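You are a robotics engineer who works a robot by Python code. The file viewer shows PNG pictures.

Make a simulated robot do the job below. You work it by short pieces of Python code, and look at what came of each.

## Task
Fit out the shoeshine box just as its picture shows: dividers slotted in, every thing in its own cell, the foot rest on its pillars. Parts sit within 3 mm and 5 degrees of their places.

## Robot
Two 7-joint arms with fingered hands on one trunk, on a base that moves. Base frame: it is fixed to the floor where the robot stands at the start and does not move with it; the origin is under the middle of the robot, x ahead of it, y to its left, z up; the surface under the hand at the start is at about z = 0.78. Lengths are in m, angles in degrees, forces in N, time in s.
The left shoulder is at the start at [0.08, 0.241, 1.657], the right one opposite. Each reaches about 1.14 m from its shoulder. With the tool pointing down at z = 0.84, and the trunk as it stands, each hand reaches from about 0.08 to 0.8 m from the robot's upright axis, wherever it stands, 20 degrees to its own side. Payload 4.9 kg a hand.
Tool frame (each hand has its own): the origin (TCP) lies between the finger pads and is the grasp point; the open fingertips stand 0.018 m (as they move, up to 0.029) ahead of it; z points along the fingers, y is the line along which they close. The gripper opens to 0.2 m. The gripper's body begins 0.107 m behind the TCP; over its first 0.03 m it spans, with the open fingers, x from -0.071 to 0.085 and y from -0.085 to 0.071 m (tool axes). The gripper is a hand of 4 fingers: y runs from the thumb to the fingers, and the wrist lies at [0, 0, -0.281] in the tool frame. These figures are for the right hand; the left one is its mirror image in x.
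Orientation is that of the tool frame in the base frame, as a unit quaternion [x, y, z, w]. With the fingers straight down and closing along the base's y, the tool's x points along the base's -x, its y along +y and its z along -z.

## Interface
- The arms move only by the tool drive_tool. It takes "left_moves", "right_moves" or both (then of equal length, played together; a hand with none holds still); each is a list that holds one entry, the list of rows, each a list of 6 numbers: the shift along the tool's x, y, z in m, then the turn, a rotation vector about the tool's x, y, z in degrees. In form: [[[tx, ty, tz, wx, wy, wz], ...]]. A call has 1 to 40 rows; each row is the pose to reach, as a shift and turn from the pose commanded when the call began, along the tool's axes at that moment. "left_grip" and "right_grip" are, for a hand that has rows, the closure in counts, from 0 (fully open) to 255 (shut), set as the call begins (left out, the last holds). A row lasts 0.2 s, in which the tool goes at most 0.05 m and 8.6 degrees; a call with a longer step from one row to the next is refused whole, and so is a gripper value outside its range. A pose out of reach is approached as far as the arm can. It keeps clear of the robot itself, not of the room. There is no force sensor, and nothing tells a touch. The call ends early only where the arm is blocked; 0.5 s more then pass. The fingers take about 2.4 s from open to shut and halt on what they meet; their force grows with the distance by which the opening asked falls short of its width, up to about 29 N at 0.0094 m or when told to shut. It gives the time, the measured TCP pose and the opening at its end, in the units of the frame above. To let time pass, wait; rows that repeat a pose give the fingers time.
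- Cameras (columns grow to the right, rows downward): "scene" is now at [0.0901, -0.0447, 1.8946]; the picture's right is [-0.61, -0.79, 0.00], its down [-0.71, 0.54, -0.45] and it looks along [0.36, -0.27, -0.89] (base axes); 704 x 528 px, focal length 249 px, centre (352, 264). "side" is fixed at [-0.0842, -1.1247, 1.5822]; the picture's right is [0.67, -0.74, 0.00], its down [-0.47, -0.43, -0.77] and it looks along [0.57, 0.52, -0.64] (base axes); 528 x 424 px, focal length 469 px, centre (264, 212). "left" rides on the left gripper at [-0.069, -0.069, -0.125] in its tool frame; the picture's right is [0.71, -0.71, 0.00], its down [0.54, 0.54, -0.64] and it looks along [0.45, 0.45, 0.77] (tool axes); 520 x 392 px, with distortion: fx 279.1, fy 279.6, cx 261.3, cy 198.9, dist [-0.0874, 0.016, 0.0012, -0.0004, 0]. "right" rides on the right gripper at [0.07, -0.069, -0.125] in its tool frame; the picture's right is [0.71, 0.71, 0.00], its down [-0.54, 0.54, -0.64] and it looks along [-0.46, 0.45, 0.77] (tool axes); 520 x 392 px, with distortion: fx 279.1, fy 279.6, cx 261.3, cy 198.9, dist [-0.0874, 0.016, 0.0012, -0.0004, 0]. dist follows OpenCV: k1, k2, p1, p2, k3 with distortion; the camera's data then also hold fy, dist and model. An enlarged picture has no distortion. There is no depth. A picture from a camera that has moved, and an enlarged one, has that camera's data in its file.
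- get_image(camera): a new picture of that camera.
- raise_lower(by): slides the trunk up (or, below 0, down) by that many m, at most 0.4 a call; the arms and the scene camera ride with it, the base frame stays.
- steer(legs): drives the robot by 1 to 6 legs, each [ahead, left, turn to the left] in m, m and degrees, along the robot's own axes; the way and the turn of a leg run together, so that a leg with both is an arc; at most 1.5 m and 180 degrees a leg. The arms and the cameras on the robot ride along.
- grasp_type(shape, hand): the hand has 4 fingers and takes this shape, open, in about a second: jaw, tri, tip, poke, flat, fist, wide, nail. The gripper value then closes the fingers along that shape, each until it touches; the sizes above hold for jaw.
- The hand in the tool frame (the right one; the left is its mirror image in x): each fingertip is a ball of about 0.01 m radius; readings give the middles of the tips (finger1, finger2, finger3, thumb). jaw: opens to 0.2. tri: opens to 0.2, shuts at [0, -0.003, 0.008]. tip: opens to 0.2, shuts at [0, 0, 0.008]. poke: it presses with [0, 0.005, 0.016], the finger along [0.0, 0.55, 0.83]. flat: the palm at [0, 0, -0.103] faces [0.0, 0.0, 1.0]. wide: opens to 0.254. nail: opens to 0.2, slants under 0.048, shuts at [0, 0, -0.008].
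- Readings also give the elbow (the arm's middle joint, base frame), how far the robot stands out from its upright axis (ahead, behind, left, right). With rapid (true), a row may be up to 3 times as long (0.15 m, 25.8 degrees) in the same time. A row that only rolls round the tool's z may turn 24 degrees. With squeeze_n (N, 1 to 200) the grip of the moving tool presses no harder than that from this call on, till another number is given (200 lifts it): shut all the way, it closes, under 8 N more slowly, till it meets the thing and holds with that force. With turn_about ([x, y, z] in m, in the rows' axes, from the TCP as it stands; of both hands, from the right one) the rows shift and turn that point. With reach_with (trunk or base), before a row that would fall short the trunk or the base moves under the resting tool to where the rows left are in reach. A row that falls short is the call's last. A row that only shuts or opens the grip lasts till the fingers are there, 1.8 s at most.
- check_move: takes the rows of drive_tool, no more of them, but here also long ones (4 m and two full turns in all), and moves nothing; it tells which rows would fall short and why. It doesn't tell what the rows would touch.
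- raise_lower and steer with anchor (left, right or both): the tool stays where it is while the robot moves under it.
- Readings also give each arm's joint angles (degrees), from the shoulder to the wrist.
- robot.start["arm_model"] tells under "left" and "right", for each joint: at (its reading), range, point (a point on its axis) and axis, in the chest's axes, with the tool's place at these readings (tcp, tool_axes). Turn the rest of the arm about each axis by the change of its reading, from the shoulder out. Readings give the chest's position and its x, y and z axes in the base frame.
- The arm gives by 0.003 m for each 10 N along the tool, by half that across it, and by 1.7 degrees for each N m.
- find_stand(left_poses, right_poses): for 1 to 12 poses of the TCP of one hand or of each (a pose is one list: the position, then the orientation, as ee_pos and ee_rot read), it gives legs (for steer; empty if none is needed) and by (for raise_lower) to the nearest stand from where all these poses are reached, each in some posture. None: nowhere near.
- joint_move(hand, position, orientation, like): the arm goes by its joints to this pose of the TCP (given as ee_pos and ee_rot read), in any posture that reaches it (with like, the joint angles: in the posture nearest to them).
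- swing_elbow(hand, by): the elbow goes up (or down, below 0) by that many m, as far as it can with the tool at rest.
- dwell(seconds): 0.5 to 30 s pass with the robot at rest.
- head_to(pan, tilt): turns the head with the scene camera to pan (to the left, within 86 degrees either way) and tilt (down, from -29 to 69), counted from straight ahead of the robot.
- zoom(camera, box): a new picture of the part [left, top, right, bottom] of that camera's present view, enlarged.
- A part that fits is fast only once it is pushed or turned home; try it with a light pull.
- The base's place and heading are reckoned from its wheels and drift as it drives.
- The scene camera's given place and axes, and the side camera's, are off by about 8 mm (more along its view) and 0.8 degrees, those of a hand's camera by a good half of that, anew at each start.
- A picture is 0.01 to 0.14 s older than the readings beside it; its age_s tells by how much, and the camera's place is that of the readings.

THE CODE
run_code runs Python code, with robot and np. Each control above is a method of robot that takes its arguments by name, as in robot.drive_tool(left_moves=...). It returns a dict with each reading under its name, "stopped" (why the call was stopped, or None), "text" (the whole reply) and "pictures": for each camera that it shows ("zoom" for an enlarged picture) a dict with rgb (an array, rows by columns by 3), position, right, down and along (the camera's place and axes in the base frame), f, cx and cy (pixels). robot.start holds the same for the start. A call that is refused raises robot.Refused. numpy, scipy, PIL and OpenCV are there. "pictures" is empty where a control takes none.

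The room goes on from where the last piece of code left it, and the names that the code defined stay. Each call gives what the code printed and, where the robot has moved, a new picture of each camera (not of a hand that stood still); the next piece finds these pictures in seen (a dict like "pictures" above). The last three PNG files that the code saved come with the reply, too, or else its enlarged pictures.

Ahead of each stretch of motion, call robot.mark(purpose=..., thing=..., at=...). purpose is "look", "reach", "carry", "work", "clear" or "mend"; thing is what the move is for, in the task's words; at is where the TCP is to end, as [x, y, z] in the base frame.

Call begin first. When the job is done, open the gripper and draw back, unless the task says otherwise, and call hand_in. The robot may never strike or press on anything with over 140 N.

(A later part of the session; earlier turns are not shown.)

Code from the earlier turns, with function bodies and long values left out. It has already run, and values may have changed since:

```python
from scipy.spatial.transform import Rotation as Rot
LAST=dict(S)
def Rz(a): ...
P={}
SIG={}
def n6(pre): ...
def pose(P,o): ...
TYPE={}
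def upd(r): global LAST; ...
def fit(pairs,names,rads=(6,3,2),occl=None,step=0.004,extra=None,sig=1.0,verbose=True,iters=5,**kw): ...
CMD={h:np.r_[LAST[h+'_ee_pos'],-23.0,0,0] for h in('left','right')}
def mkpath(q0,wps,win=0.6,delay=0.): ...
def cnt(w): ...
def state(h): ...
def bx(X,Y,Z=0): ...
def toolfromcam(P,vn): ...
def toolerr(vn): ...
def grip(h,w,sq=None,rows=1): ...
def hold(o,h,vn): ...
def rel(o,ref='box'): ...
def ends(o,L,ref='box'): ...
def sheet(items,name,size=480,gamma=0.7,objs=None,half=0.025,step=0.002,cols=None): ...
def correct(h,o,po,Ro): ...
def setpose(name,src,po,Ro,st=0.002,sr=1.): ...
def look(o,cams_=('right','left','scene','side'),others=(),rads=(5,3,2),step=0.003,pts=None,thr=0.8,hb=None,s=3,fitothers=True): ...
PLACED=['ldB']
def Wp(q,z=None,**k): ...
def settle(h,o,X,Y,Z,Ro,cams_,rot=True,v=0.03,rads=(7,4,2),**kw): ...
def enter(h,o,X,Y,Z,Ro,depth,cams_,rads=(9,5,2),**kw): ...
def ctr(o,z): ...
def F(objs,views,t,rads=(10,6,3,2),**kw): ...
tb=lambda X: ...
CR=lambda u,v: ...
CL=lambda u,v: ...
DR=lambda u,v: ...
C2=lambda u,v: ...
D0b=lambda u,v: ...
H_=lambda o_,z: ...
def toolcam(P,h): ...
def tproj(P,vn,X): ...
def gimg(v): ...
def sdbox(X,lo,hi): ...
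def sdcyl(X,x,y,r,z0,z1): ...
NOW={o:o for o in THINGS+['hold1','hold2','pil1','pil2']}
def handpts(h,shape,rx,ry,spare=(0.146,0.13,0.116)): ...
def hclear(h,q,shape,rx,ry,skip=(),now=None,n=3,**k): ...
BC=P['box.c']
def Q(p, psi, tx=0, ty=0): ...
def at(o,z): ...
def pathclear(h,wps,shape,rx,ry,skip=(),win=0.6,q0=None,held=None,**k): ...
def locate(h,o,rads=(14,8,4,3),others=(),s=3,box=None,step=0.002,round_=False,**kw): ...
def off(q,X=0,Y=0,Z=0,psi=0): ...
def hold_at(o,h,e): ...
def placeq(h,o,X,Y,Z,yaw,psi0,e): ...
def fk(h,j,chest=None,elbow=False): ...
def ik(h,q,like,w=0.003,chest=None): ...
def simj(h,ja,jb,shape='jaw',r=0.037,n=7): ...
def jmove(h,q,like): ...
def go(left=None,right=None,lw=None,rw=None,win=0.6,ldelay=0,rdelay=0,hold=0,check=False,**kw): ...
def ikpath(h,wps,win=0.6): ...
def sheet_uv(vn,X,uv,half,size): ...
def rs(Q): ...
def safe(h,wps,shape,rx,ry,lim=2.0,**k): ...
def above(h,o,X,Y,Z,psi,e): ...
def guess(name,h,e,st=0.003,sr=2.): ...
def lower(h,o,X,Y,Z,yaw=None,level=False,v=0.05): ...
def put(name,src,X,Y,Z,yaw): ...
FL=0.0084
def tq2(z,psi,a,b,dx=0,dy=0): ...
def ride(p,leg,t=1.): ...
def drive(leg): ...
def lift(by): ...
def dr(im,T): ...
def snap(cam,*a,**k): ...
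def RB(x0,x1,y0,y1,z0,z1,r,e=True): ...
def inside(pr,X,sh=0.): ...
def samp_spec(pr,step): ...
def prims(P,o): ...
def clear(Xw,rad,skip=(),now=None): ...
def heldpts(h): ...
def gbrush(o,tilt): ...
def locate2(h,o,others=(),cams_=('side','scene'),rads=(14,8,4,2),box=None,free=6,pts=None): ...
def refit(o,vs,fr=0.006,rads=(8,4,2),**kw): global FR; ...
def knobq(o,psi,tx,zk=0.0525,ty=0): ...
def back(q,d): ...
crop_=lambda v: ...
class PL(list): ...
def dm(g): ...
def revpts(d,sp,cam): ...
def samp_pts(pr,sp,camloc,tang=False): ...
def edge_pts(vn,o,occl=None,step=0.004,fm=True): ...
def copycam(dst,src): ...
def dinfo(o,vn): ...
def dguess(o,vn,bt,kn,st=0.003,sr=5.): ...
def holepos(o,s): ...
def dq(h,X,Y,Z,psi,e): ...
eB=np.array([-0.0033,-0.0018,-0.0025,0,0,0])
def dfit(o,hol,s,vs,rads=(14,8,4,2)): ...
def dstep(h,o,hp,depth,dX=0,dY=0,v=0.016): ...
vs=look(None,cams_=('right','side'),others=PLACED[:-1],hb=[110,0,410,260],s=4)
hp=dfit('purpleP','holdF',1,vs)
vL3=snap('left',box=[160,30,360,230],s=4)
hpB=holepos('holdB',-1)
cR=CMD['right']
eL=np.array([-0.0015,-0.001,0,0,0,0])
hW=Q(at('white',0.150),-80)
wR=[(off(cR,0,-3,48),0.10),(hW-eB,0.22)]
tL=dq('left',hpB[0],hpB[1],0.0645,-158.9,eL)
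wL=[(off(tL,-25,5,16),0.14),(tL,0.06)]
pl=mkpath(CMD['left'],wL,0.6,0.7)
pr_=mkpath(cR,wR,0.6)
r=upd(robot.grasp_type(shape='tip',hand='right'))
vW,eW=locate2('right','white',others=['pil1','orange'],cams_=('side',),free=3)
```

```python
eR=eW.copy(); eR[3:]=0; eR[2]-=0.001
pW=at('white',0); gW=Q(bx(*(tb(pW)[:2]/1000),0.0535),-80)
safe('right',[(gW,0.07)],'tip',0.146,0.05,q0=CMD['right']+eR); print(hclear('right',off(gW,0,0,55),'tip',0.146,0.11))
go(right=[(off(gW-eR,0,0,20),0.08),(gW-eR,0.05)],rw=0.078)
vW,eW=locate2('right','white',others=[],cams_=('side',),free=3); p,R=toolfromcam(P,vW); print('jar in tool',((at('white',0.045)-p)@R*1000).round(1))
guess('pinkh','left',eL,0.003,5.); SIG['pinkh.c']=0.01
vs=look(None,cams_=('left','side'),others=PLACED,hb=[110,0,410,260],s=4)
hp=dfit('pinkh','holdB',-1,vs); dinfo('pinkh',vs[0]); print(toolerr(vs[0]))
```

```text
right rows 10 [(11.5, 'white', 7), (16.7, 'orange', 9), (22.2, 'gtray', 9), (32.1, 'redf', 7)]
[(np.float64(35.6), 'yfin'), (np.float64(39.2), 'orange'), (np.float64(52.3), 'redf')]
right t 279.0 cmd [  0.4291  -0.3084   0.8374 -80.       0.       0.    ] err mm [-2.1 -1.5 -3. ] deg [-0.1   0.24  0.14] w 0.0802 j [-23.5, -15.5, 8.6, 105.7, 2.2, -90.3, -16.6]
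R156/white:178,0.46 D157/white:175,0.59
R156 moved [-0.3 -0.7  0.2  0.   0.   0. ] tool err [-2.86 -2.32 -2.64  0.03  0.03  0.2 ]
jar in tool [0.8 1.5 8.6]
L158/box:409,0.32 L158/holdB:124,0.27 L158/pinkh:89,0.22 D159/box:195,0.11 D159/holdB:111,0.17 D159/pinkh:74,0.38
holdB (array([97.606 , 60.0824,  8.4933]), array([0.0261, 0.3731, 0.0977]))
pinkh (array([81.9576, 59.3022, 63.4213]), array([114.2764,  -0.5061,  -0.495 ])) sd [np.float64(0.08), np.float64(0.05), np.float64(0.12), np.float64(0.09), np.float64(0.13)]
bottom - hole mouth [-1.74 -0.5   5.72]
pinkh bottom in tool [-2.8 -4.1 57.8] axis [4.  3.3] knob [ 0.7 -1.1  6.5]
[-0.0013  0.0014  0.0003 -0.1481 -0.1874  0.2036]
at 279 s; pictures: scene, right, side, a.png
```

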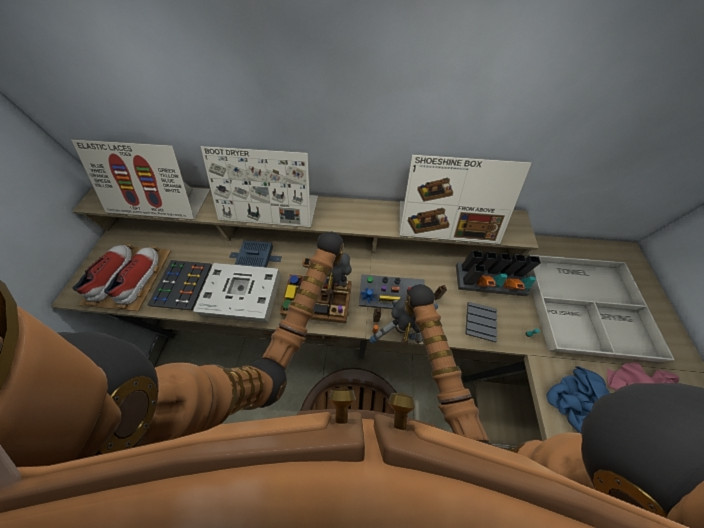

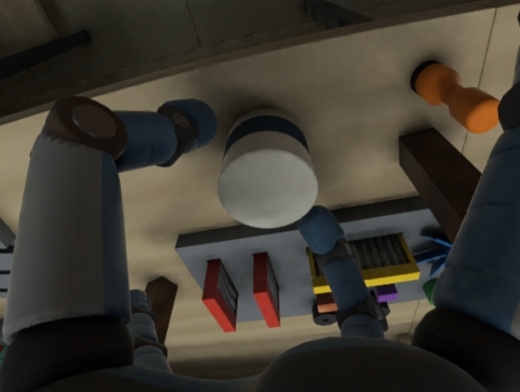

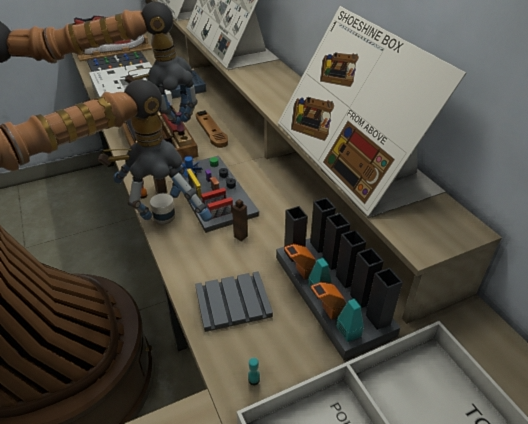

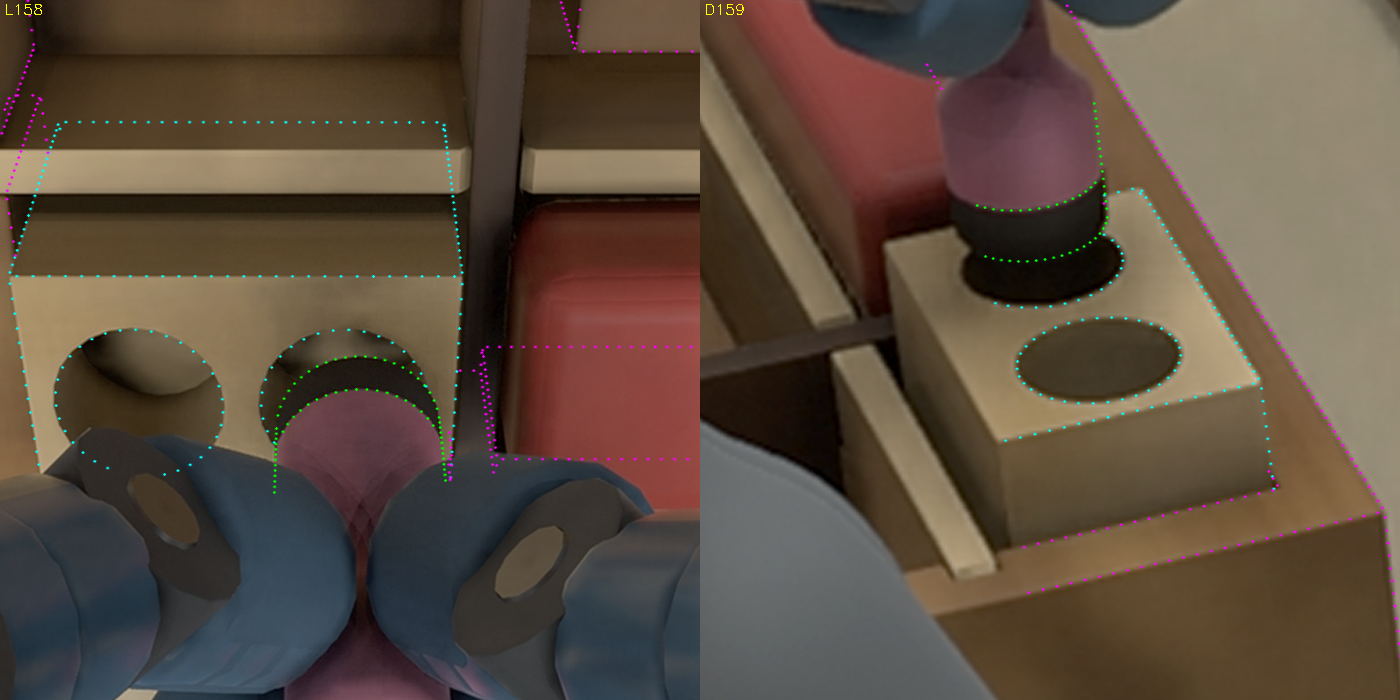

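```python
robot.mark(purpose='carry',thing='pink dauber',at=[round(float(x),3) for x in CMD['left'][:3]-[0,0,0.026]])
dstep('left','pinkh',hp,0.005)
vs=look(None,cams_=('left','side'),others=PLACED,hb=[110,0,410,260],s=4)
hp=dfit('pinkh','holdB',-1,vs); dinfo('pinkh',vs[0]); print(toolerr(vs[0]))
```

```text
corr [-0.92 -2.05 -2.02 -0.02  0.26 -0.67]
left t 280.7 cmd [   0.6711   -0.103     0.8925 -158.92     -1.4685   -5.1012] err mm [-1.3  1.2  0.3] deg [-0.01 -0.07 -0.08] w 0.0154 j [5.6, 1.9, -22.6, 96.9, -1.2, -93.6, -30.4]
L160/box:389,0.40 L160/holdB:114,0.32 L160/pinkh:74,0.21 D161/box:199,0.13 D161/holdB:109,0.19 D161/pinkh:57,0.44
holdB (array([97.5885, 60.1119,  8.4228]), array([0.0541, 0.3709, 0.0769]))
pinkh (array([84.2811, 60.1163, 53.1873]), array([114.2763,   0.2232,   0.1482])) sd [np.float64(0.09), np.float64(0.06), np.float64(0.14), np.float64(0.09), np.float64(0.15)]
bottom - hole mouth [ 0.58  0.32 -4.41]
pinkh bottom in tool [-2.8 -4.1 57.7] axis [3.9 3.3] knob [ 0.7 -1.2  6.4]
[-0.0015  0.0007  0.0008 -0.1232 -0.1831  0.0115]
at 281 s; pictures: scene, left, side, a.png
```

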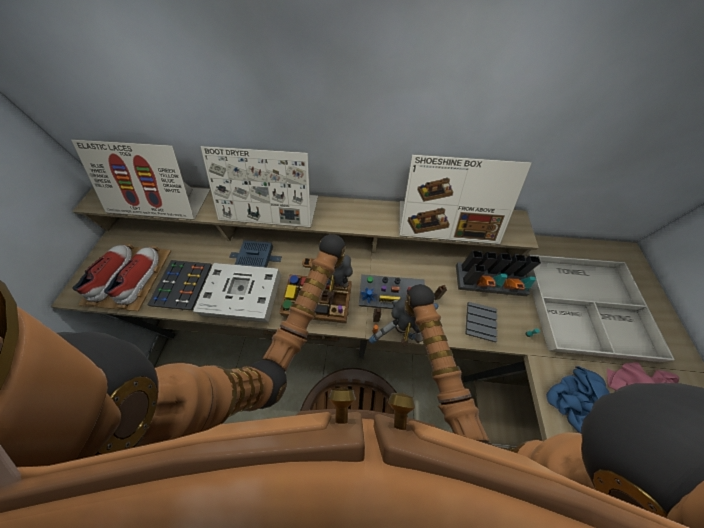

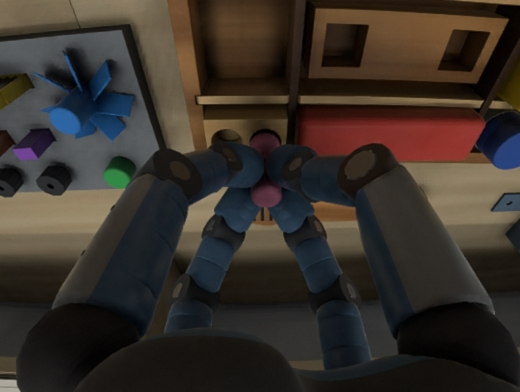

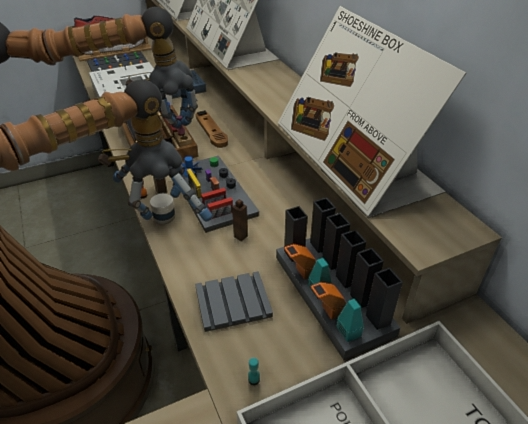

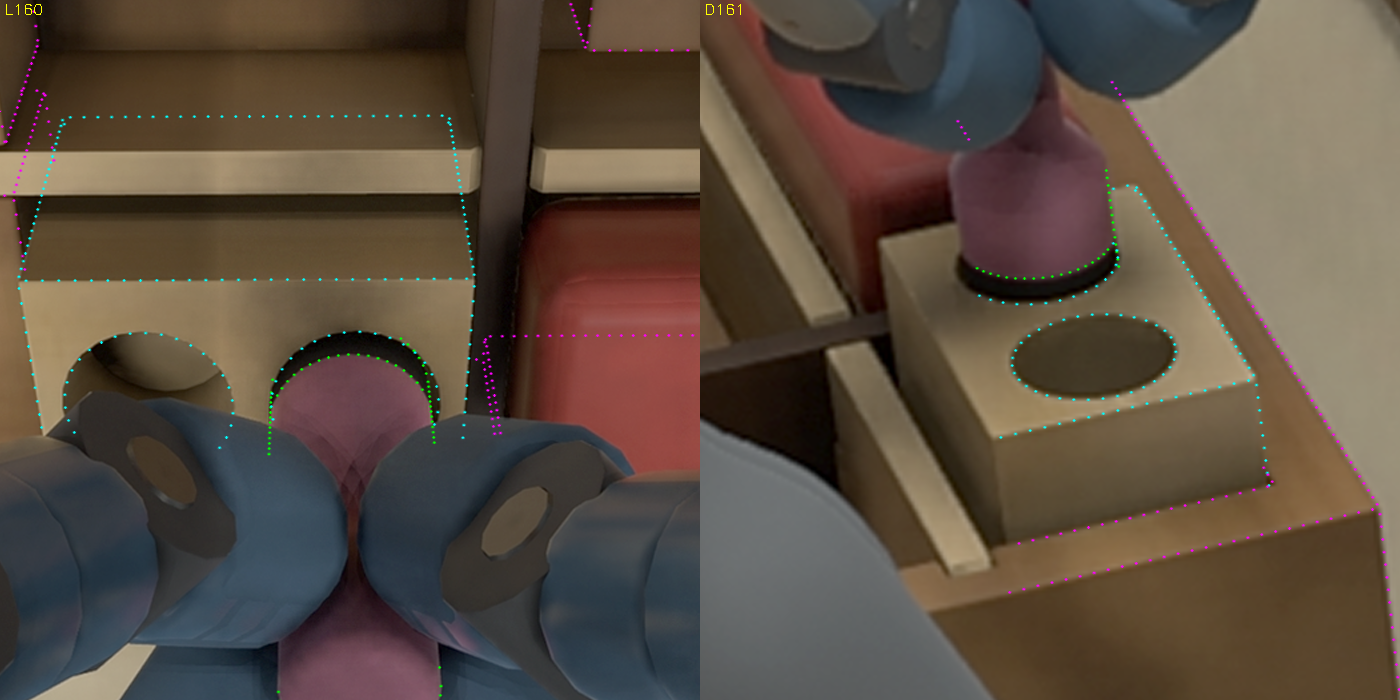

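```python
c=CMD['left']
go(left=[(off(c,-0.5,-0.4,-9),0.025),(off(c,-0.3,-1.8,-15.4),0.015)],win=0.3)
robot.mark(purpose='clear',thing='pink dauber',at=[round(float(x),3) for x in CMD['left'][:3]])
r=upd(robot.drive_tool(left_moves=[[[0.]*6]],right_moves=[[[0.]*6]],left_grip=cnt(0.040),right_grip=255,squeeze_n=12))
for h in('right','left'): print(h,r['t'],r[h+'_width'],r[h+'_fingertips'])
put('pinkP','pink',hp[0],hp[1]-0.001,hp[2]-0.020,BC)
vs=look(None,cams_=('left','side'),others=PLACED[:-1],hb=[110,0,410,260],s=4)
hp=dfit('pinkP','holdB',-1,vs)
vW,eW=locate2('right','white',others=[],cams_=('side',),free=3); p,R=toolfromcam(P,vW); print('jar in tool',((at('white',0.045)-p)@R*1000).round(1))
sheet([(v,at('white',0.03)) for v in locate2.vs],'b.png',objs=['white'],half=0.06,size=500)
```

```text
left t 282.2 cmd [   0.6695   -0.102     0.8771 -158.92     -1.4685   -5.1012] err mm [-0.2  1.6  0.7] deg [-0.15  0.02 -0.09] w 0.0153 j [5.6, 1.6, -22.5, 95.0, -1.3, -91.4, -30.4]
right 284.1 0.0552 [[0.1318, 0.0006, -0.0015], [0.0005, 0.035, 0.0074], [-0.132, -0.0007, -0.002], [0.0003, -0.0361, 0.0074]]
left 284.1 0.0394 [[-0.029, 0.0005, 0.0075], [0.0005, 0.0292, 0.0075], [0.0292, -0.0005, 0.0073], [-0.0001, -0.0292, 0.0077]]
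L162/box:367,0.43 L162/holdB:76,0.61 L162/pinkP:53,0.26 D163/box:190,0.12 D163/holdB:115,0.13 D163/pinkP:48,0.37
holdB (array([97.5287, 59.8901,  8.4092]), array([0.2559, 0.3292, 0.0779]))
pinkP (array([84.3085, 58.6969, 37.4769]), array([ 0.    , -0.5371, -0.1726])) sd [np.float64(0.51), np.float64(0.23), np.float64(0.11), np.float64(0.26), np.float64(0.55)]
bottom - hole mouth [  0.71  -0.8  -20.12]
R164/white:147,0.51 D165/white:148,0.66
R164 moved [-2.4 -0.5  0.1  0.   0.   0. ] tool err [-2.77 -2.45 -2.86  0.03  0.09  0.21]
jar in tool [ 0.9 -1.   8.4]
at 284 s; pictures: scene, right, left, side, a.png, b.png
```

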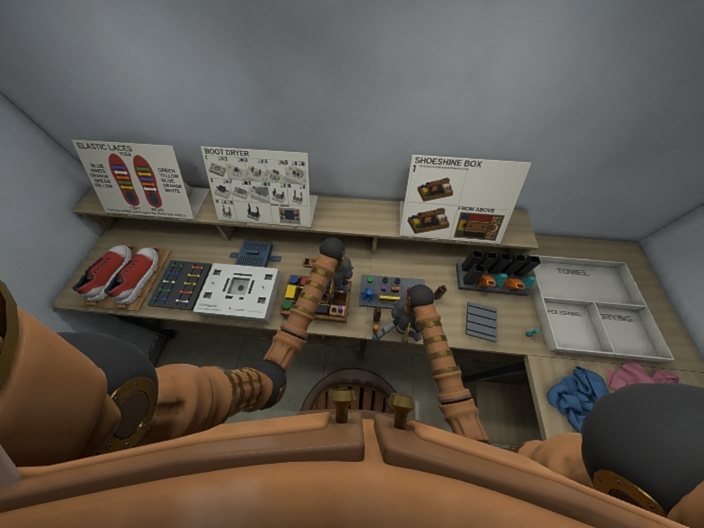

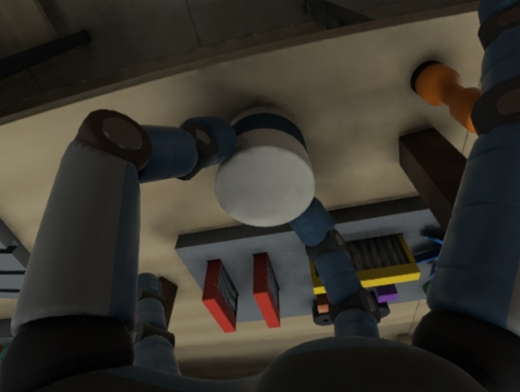

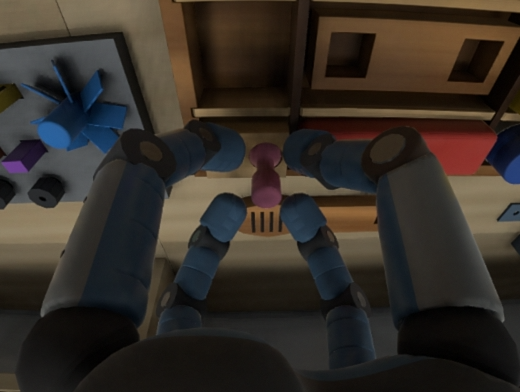

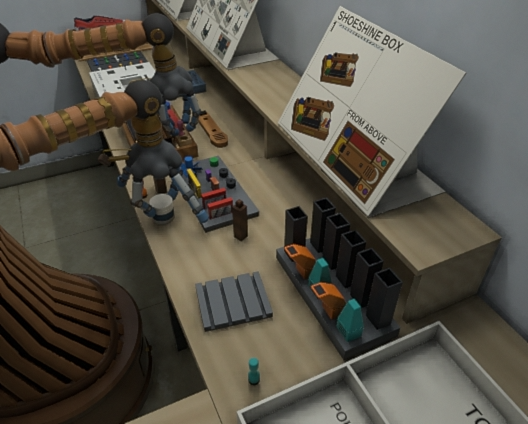

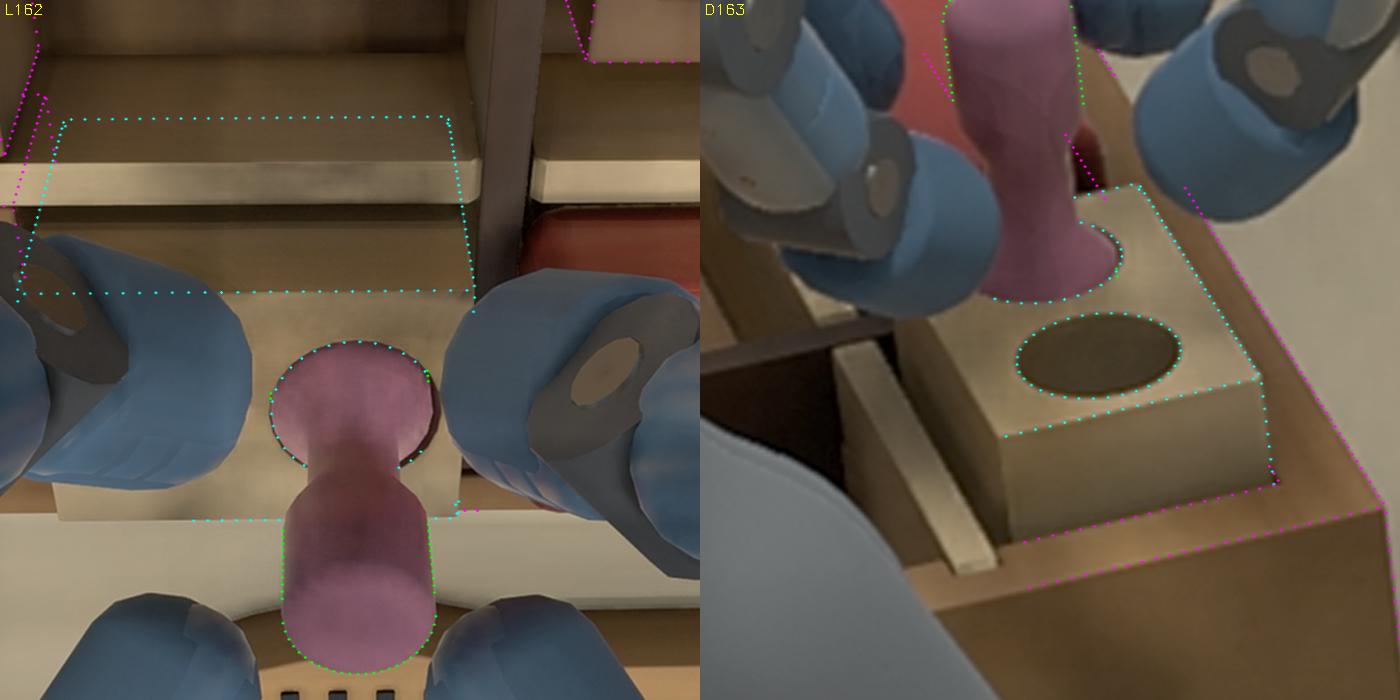

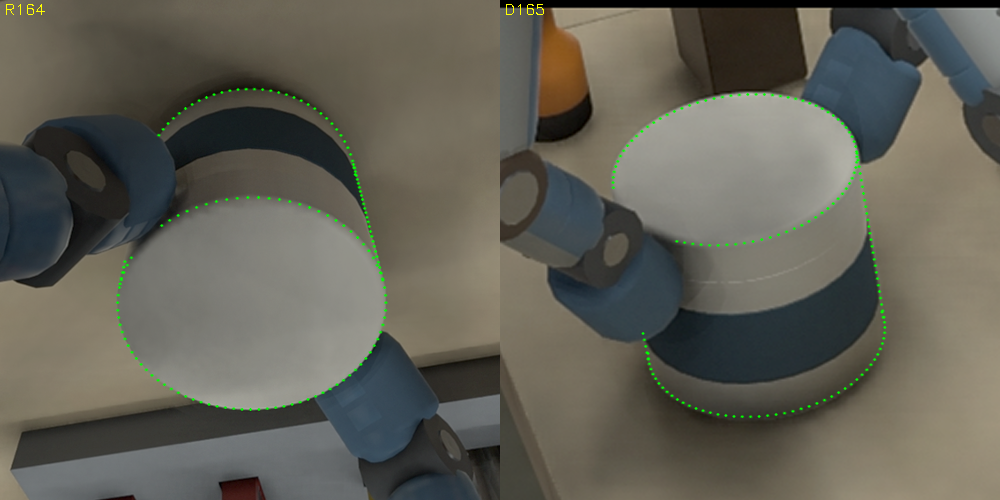

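```python
hold('white','right',vW); NOW.pop('white'); print(rel('white'))
cR=CMD['right']; cL=CMD['left']
tR=above('right','white',0.098,0.0,0.050,-23.9,eB)
wR=[(off(cR,0,8,55),0.10),(Q(bx(0.330,-0.005,0.150),-62),0.16),(Q(bx(0.200,0.0,0.150),-30),0.16),(off(tR,4,0,28),0.14),(tR,0.06)]
wL=[(off(cL,0,0,42),0.10),(Q(bx(-0.250,0.050,0.160),-158.9),0.22)]
safe('right',wR,'tip',0.13,0.036,held=heldpts('right'),q0=cR+eB,skip=['table'],spare=(0.132,0.116)); safe('left',wL,'jaw',0.03,0.03)
ikpath('right',wR); ikpath('left',wL)
robot.mark(purpose='carry',thing='white jar',at=[round(float(x),3) for x in tR[:3]])
go(right=wR,left=wL)
guess('whiteh','right',eB,0.003,2.) if 'whiteh' in TYPE else None
if 'whiteh' not in TYPE: guess('whiteh','right',eB,0.003,2.)
SIG['whiteh.c']=0.01
vs=look('whiteh',cams_=('right','side','scene'),others=PLACED,hb=[60,0,460,280],rads=(12,7,4,2),step=0.002,fitothers=False); print(LAST['right_fingertips'])
sheet([(v,bx(0.098,0,0.06)) for v in vs],'a.png',objs=['whiteh','box','ldF','ldB','sdR'],half=0.07,size=640)
```

```text
(array([374.7958, -79.6823,   0.8404]), array([123.2253,   0.001 ,   0.0101]))
right rows 19 [(10.0, 'holdB', 16), (10.7, 'pil1', 8), (10.9, 'ldB', 18), (10.9, 'sdR', 18)]
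left rows 13 [(9.4, 'pinkP', 0), (19.1, 'redP', 0), (20.8, 'holdB', 0), (36.6, 'ldB', 0)]
ik right err 0.0 min [ -38.  -15.   -2.   84.   -0. -104.  -51.] max [-23.  11.  10. 110.   2. -92. -17.]
ik left err 0.0 min [   5.    2.  -23.   95.   -1. -104.  -68.] max [ 27.   9.  -5. 102.   1. -93. -30.]
left t 288.9 cmd [   0.7968    0.2086    0.9421 -158.9       0.        0.    ] err mm [-2.   2.7 -0.9] deg [-0.27 -0.4   0.33] w 0.0394 j [25.6, 8.4, -2.6, 96.1, 0.6, -103.9, -69.8]
right t 288.9 cmd [  0.6145  -0.0871   0.8861 -23.9      0.       0.    ] err mm [-2.2 -0.3 -2. ] deg [0.07 0.34 0.13] w 0.0552 j [-37.0, 10.8, -2.8, 84.9, 0.5, -95.8, -48.0]
R166/box:788,0.35 R166/whiteh:150,0.29 D167/box:924,0.26 D167/whiteh:154,0.54 C168/box:1079,0.20 C168/whiteh:20,0.33
whiteh (array([97.4937, -0.4761, 49.2401]), array([179.2972,   0.0816,   0.3297])) sd [np.float64(0.07), np.float64(0.07), np.float64(0.09), np.float64(0.1), np.float64(0.07), np.float64(0.01)]
[[0.1165, 0.0004, 0.0063], [0.0005, 0.035, 0.0074], [-0.1152, -0.0005, 0.0063], [0.0003, -0.0361, 0.0074]]
at 289 s; pictures: scene, right, left, side, a.png
```

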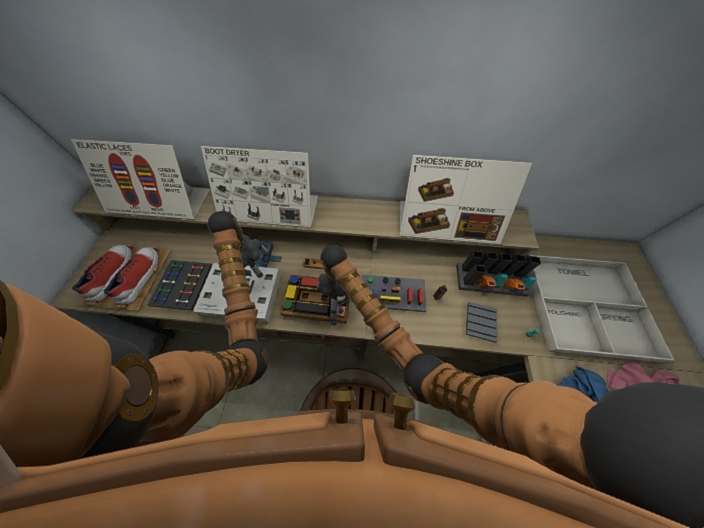

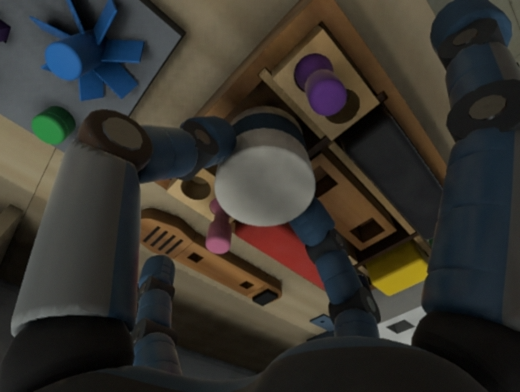

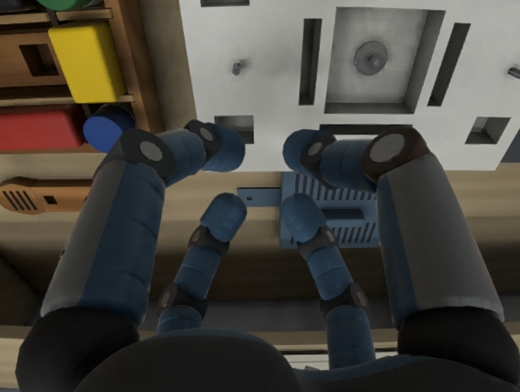

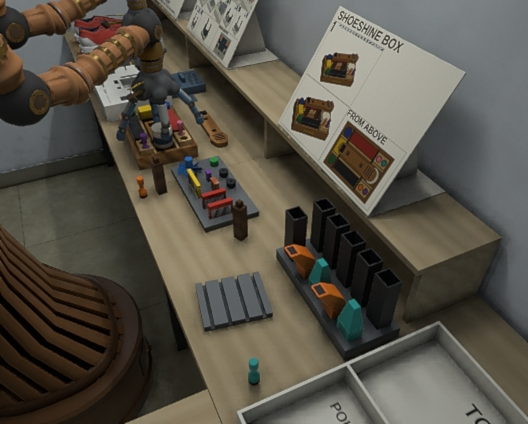

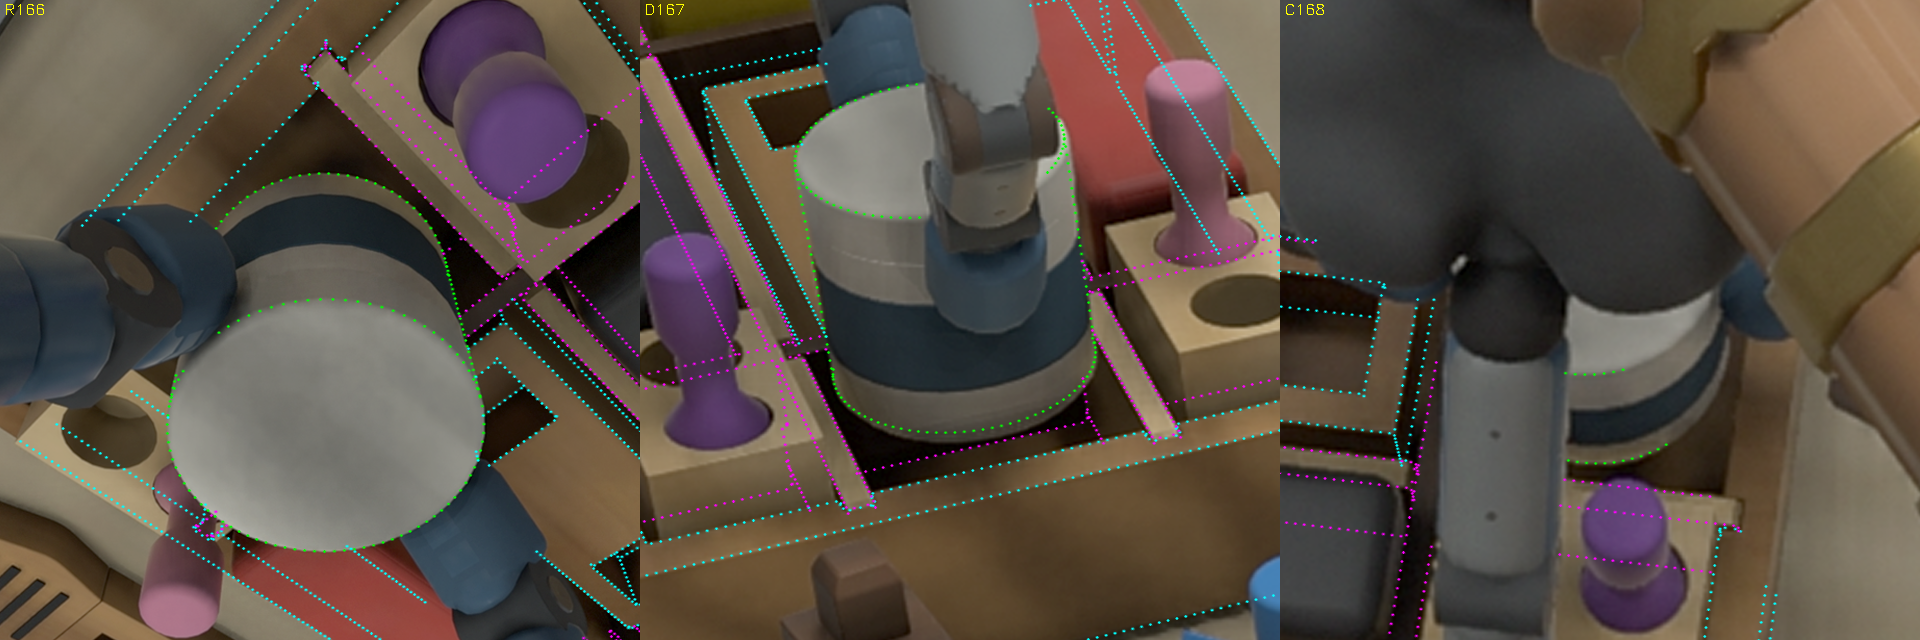

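```python
robot.mark(purpose='carry',thing='white jar',at=[round(float(x),3) for x in CMD['right'][:3]-[0,0,0.039]])
lower('right','whiteh',0.0977,0.0,0.0108)
setpose('whiteh','whiteh',bx(0.098,0,0.0105),Rz(BC)); SIG['whiteh.c']=0.01
vs=look('whiteh',cams_=('right','side','scene'),others=PLACED,hb=[60,0,460,280],rads=(12,7,4,2),step=0.002,fitothers=False); print(toolerr(vs[0]))
sheet([(v,bx(0.098,0,0.05)) for v in vs],'a.png',objs=['whiteh','box'],half=0.07,size=640)
for psi in(-113.9,-100,-130,-150,-165):
    q=knobq('teal',psi,0,0.0535); print(psi,hclear('right',q,'tip',0.146,0.03,skip=['table']),ik('right',q,np.array(LAST['right_joint angles']),0.05))
```

```text
corr [ 0.3 -0.4 -2.   0.   0.   0. ]
right t 290.6 cmd [  0.6148  -0.0875   0.8477 -23.9      0.       0.    ] err mm [-4.1 -0.2 -1.5] deg [-0.04  0.36  0.13] w 0.0552 j [-36.8, 11.0, -3.0, 79.4, 0.6, -90.6, -48.0]
R169/box:610,0.51 R169/whiteh:117,0.32 D170/box:889,0.28 D170/whiteh:95,0.41 C171/box:1007,0.18 C171/whiteh:5,0.43
whiteh (array([98.2181,  0.587 , 12.0855]), array([-0.    ,  0.5037,  0.3084])) sd [np.float64(0.11), np.float64(0.12), np.float64(0.11), np.float64(0.14), np.float64(0.1), np.float64(0.01)]
[-0.0035 -0.0015 -0.0021 -0.083  -0.0393  0.2668]
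-113.9 [(np.float64(-5.2), 'bin'), (np.float64(11.1), 'teal'), (np.float64(29.9), 'rack')] (array([ 28.7276,  17.6729,  33.8924,  72.1598,  -9.676 , -87.1804, -58.5611]), np.float64(0.041280933710947335))
-100 [(np.float64(-5.2), 'bin'), (np.float64(11.1), 'teal'), (np.float64(29.9), 'rack')] (array([ 29.9158,  17.4436,  32.1383,  72.1552,  -9.1036, -87.2538, -72.0041]), np.float64(0.04627226249417709))
-130 [(np.float64(-5.2), 'bin'), (np.float64(11.1), 'teal'), (np.float64(29.9), 'rack')] (array([ 27.3268,  17.9679,  35.9845,  72.1653, -10.3749, -87.0844, -43.0177]), np.float64(0.03713133614317042))
-150 [(np.float64(-2.4), 'bin'), (np.float64(11.1), 'teal'), (np.float64(34.5), 'rack')] (array([ 25.5403,  18.3874,  38.6968,  72.1718, -11.31  , -86.9451, -23.7601]), np.float64(0.035311065374011345))
-165 [(np.float64(11.1), 'teal'), (np.float64(17.5), 'bin'), (np.float64(47.3), 'rack')] (array([ 24.1635,  18.7483,  40.827 ,  72.1759, -12.0696, -86.8226,  -9.3616]), np.float64(0.03673728195886794))
at 291 s; pictures: scene, right, side, a.png
```

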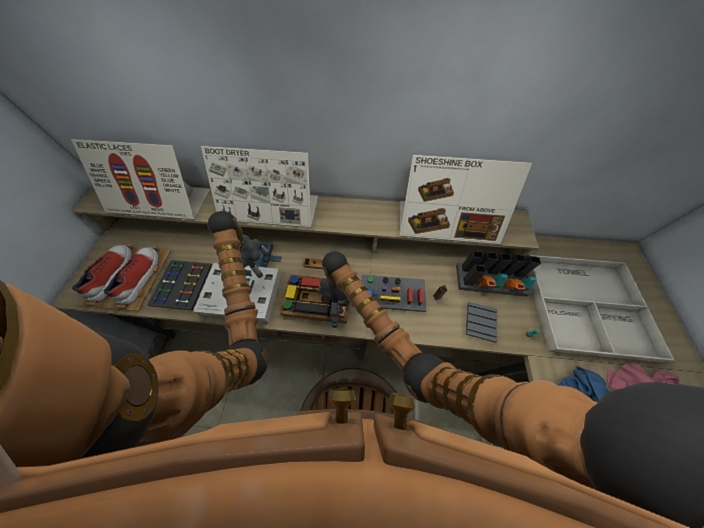

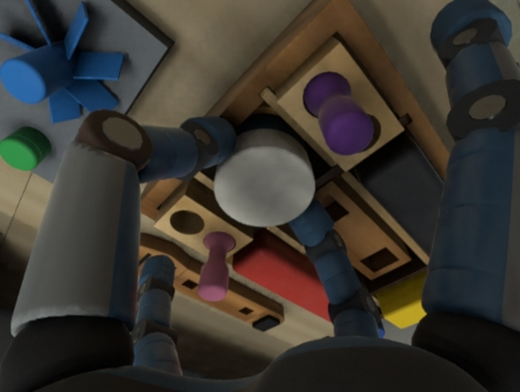

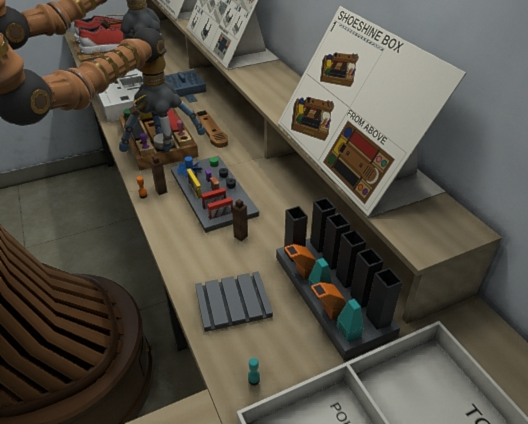

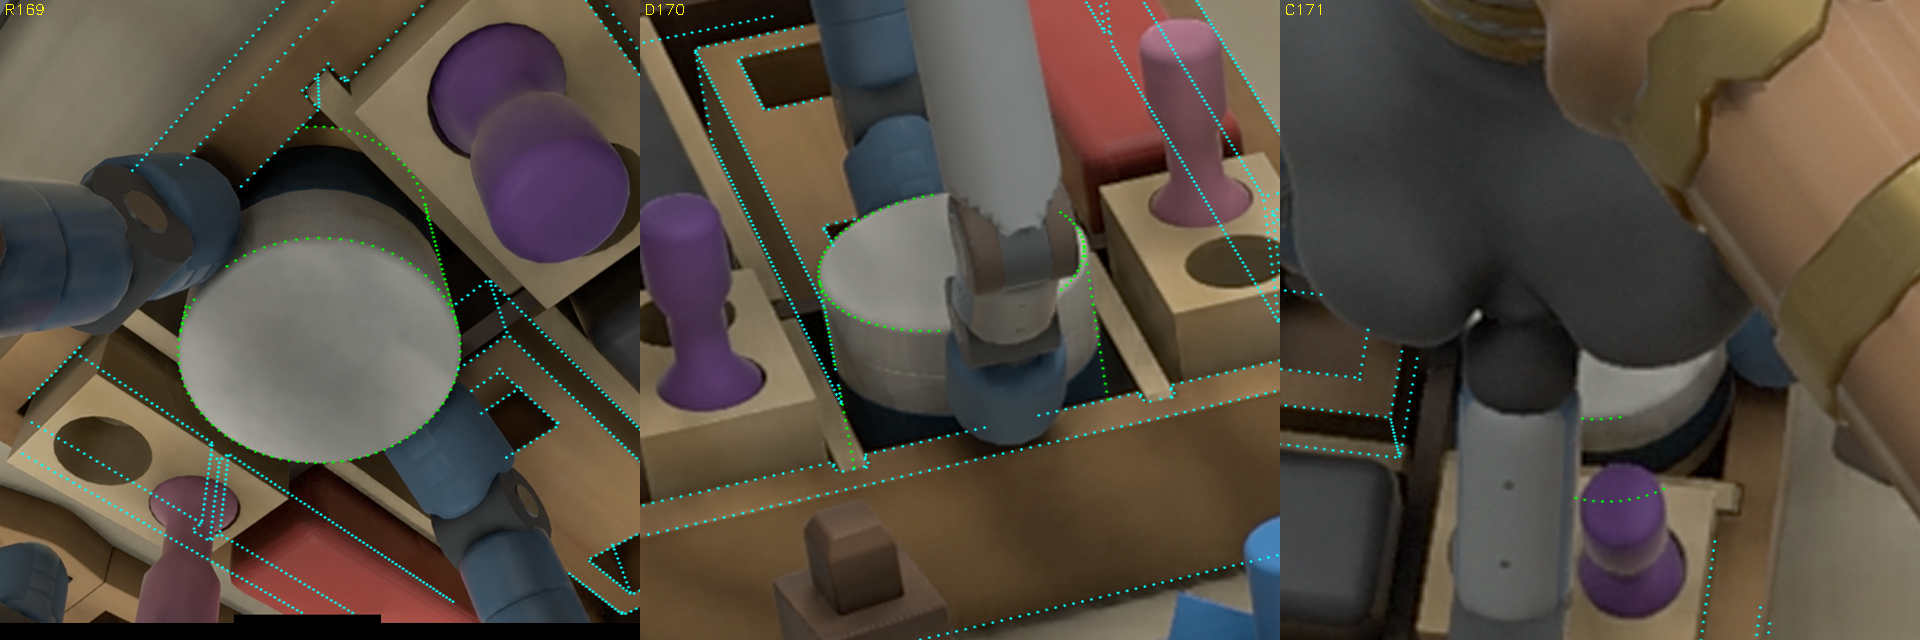

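```python
print(prims(P,'pil1'))
cR=CMD['right']; cL=CMD['left']
hT=off(knobq('teal',-113.9,0,0.0535),0,0,55)
eT=np.array([-0.001,-0.001,-0.002,0,0,0])
wR=[(off(cR,0,0,70),0.13),(Q(bx(0.200,0.0,0.148),-32),0.2),(Q(bx(0.560,-0.030,0.148),-95),0.24),(off(hT,-60,0,25),0.24),(hT-eT,0.12)]
psiL=P['pil1.c']-90; print(psiL)
hP=Q(at('pil1',0.140),psiL)
wL=[(off(hP,-60,10,14,8),0.2),(hP,0.1)]
put('whiteP','white',0.098,0.0005,FL+0.0018,BC)
safe('right',wR,'tip',0.146,0.048,q0=cR+eB); safe('left',wL,'jaw',0.04,0.04)
ikpath('right',wR); ikpath('left',wL)
pl=mkpath(cL,wL,0.6,1.4); pr_=mkpath(cR,wR,0.6); print(min(np.linalg.norm(pl[min(i,len(pl)-1),:2]-pr_[min(i,len(pr_)-1),:2]) for i in range(40)))
robot.mark(purpose='clear',thing='white jar',at=[round(float(x),3) for x in cR[:3]])
grip('right',0.075)
robot.mark(purpose='reach',thing='teal dauber and pillar',at=[round(float(x),3) for x in at('teal',0.06)])
go(right=wR,left=wL,ldelay=1.4,lw=0.055)
vT,eT=locate2('right','teal',cams_=('side','scene'),free=3,box=[110,0,410,260]); sT=locate2.vs
vP,eP=locate2('left','pil1',others=['orange'],cams_=('side','scene'),box=[110,0,410,260]); sP=locate2.vs
sheet([(v,at('teal',0.03)) for v in sT]+[(v,at('pil1',0.06)) for v in sP],'a.png',objs=['teal','pil1','orange'],half=0.075,size=560,cols=3)
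```

```text
[('b', array([-0.0127, -0.0127,  0.    ]), array([0.0127, 0.0127, 0.0976]), 1, True), ('b', array([-0.0067, -0.0067,  0.0976]), array([0.0067, 0.0067, 0.1106]), 1, True)]
-196.50062967890727
right rows 25 [(8.0, 'box', 0), (8.5, 'whiteP', 0), (11.6, 'sdR', 0), (14.7, 'pinkP', 0)]
left rows 18 [(18.8, 'pil1', 14), (36.0, 'purpleP', 11), (50.1, 'pinkP', 9), (59.9, 'orange', 17)]
ik right err 0.0 min [ -36.   -9.   -3.   81.  -12. -104.  -60.] max [ 22.  18.  41. 112.   4. -92. -32.]
ik left err 0.0 min [  -6.   -4.  -36.   97.   -2. -106.  -69.] max [  24.    7.   -4.  109.    2. -103.  -42.]
0.3475024790427815
grip t 292.1 0.0754 [[0.1453, 0.0001, -0.0125], [-0.0001, 0.0469, 0.0075], [-0.1451, 0.0004, -0.0113], [0.0, -0.0473, 0.0079]]
left t 298.2 cmd [   0.4911   -0.2178    0.9211 -196.5006    0.        0.    ] err mm [-1.7  2.1 -1. ] deg [-0.02 -0.11  0.4 ] w 0.0553 j [-7.6, 1.4, -33.9, 101.5, 0.7, -102.5, -43.0]
right t 298.2 cmd [   0.2472   -0.7971    0.8991 -113.9       0.        0.    ] err mm [ 0.8 -0.6  0.2] deg [0.29 0.19 0.23] w 0.0754 j [17.8, 18.8, 46.8, 82.4, -13.7, -95.5, -62.2]
R172/teal:116,0.29 D173/teal:124,0.16
R172 moved [-0. -0.  0.  0.  0.  0.] tool err [-2.23 -0.31  0.36 -0.07  0.26  0.2 ]
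L175/pil1:254,0.21 L175/orange:118,0.35 C177/pil1:22,0.24 C177/orange:121,0.27
L175 moved [ 0.1 -0.3  0.6  0.   0.  -0.3] tool err [-2.25  0.86 -0.5   0.15  0.07 -0.09]
at 298 s; pictures: scene, right, left, side, a.png
```

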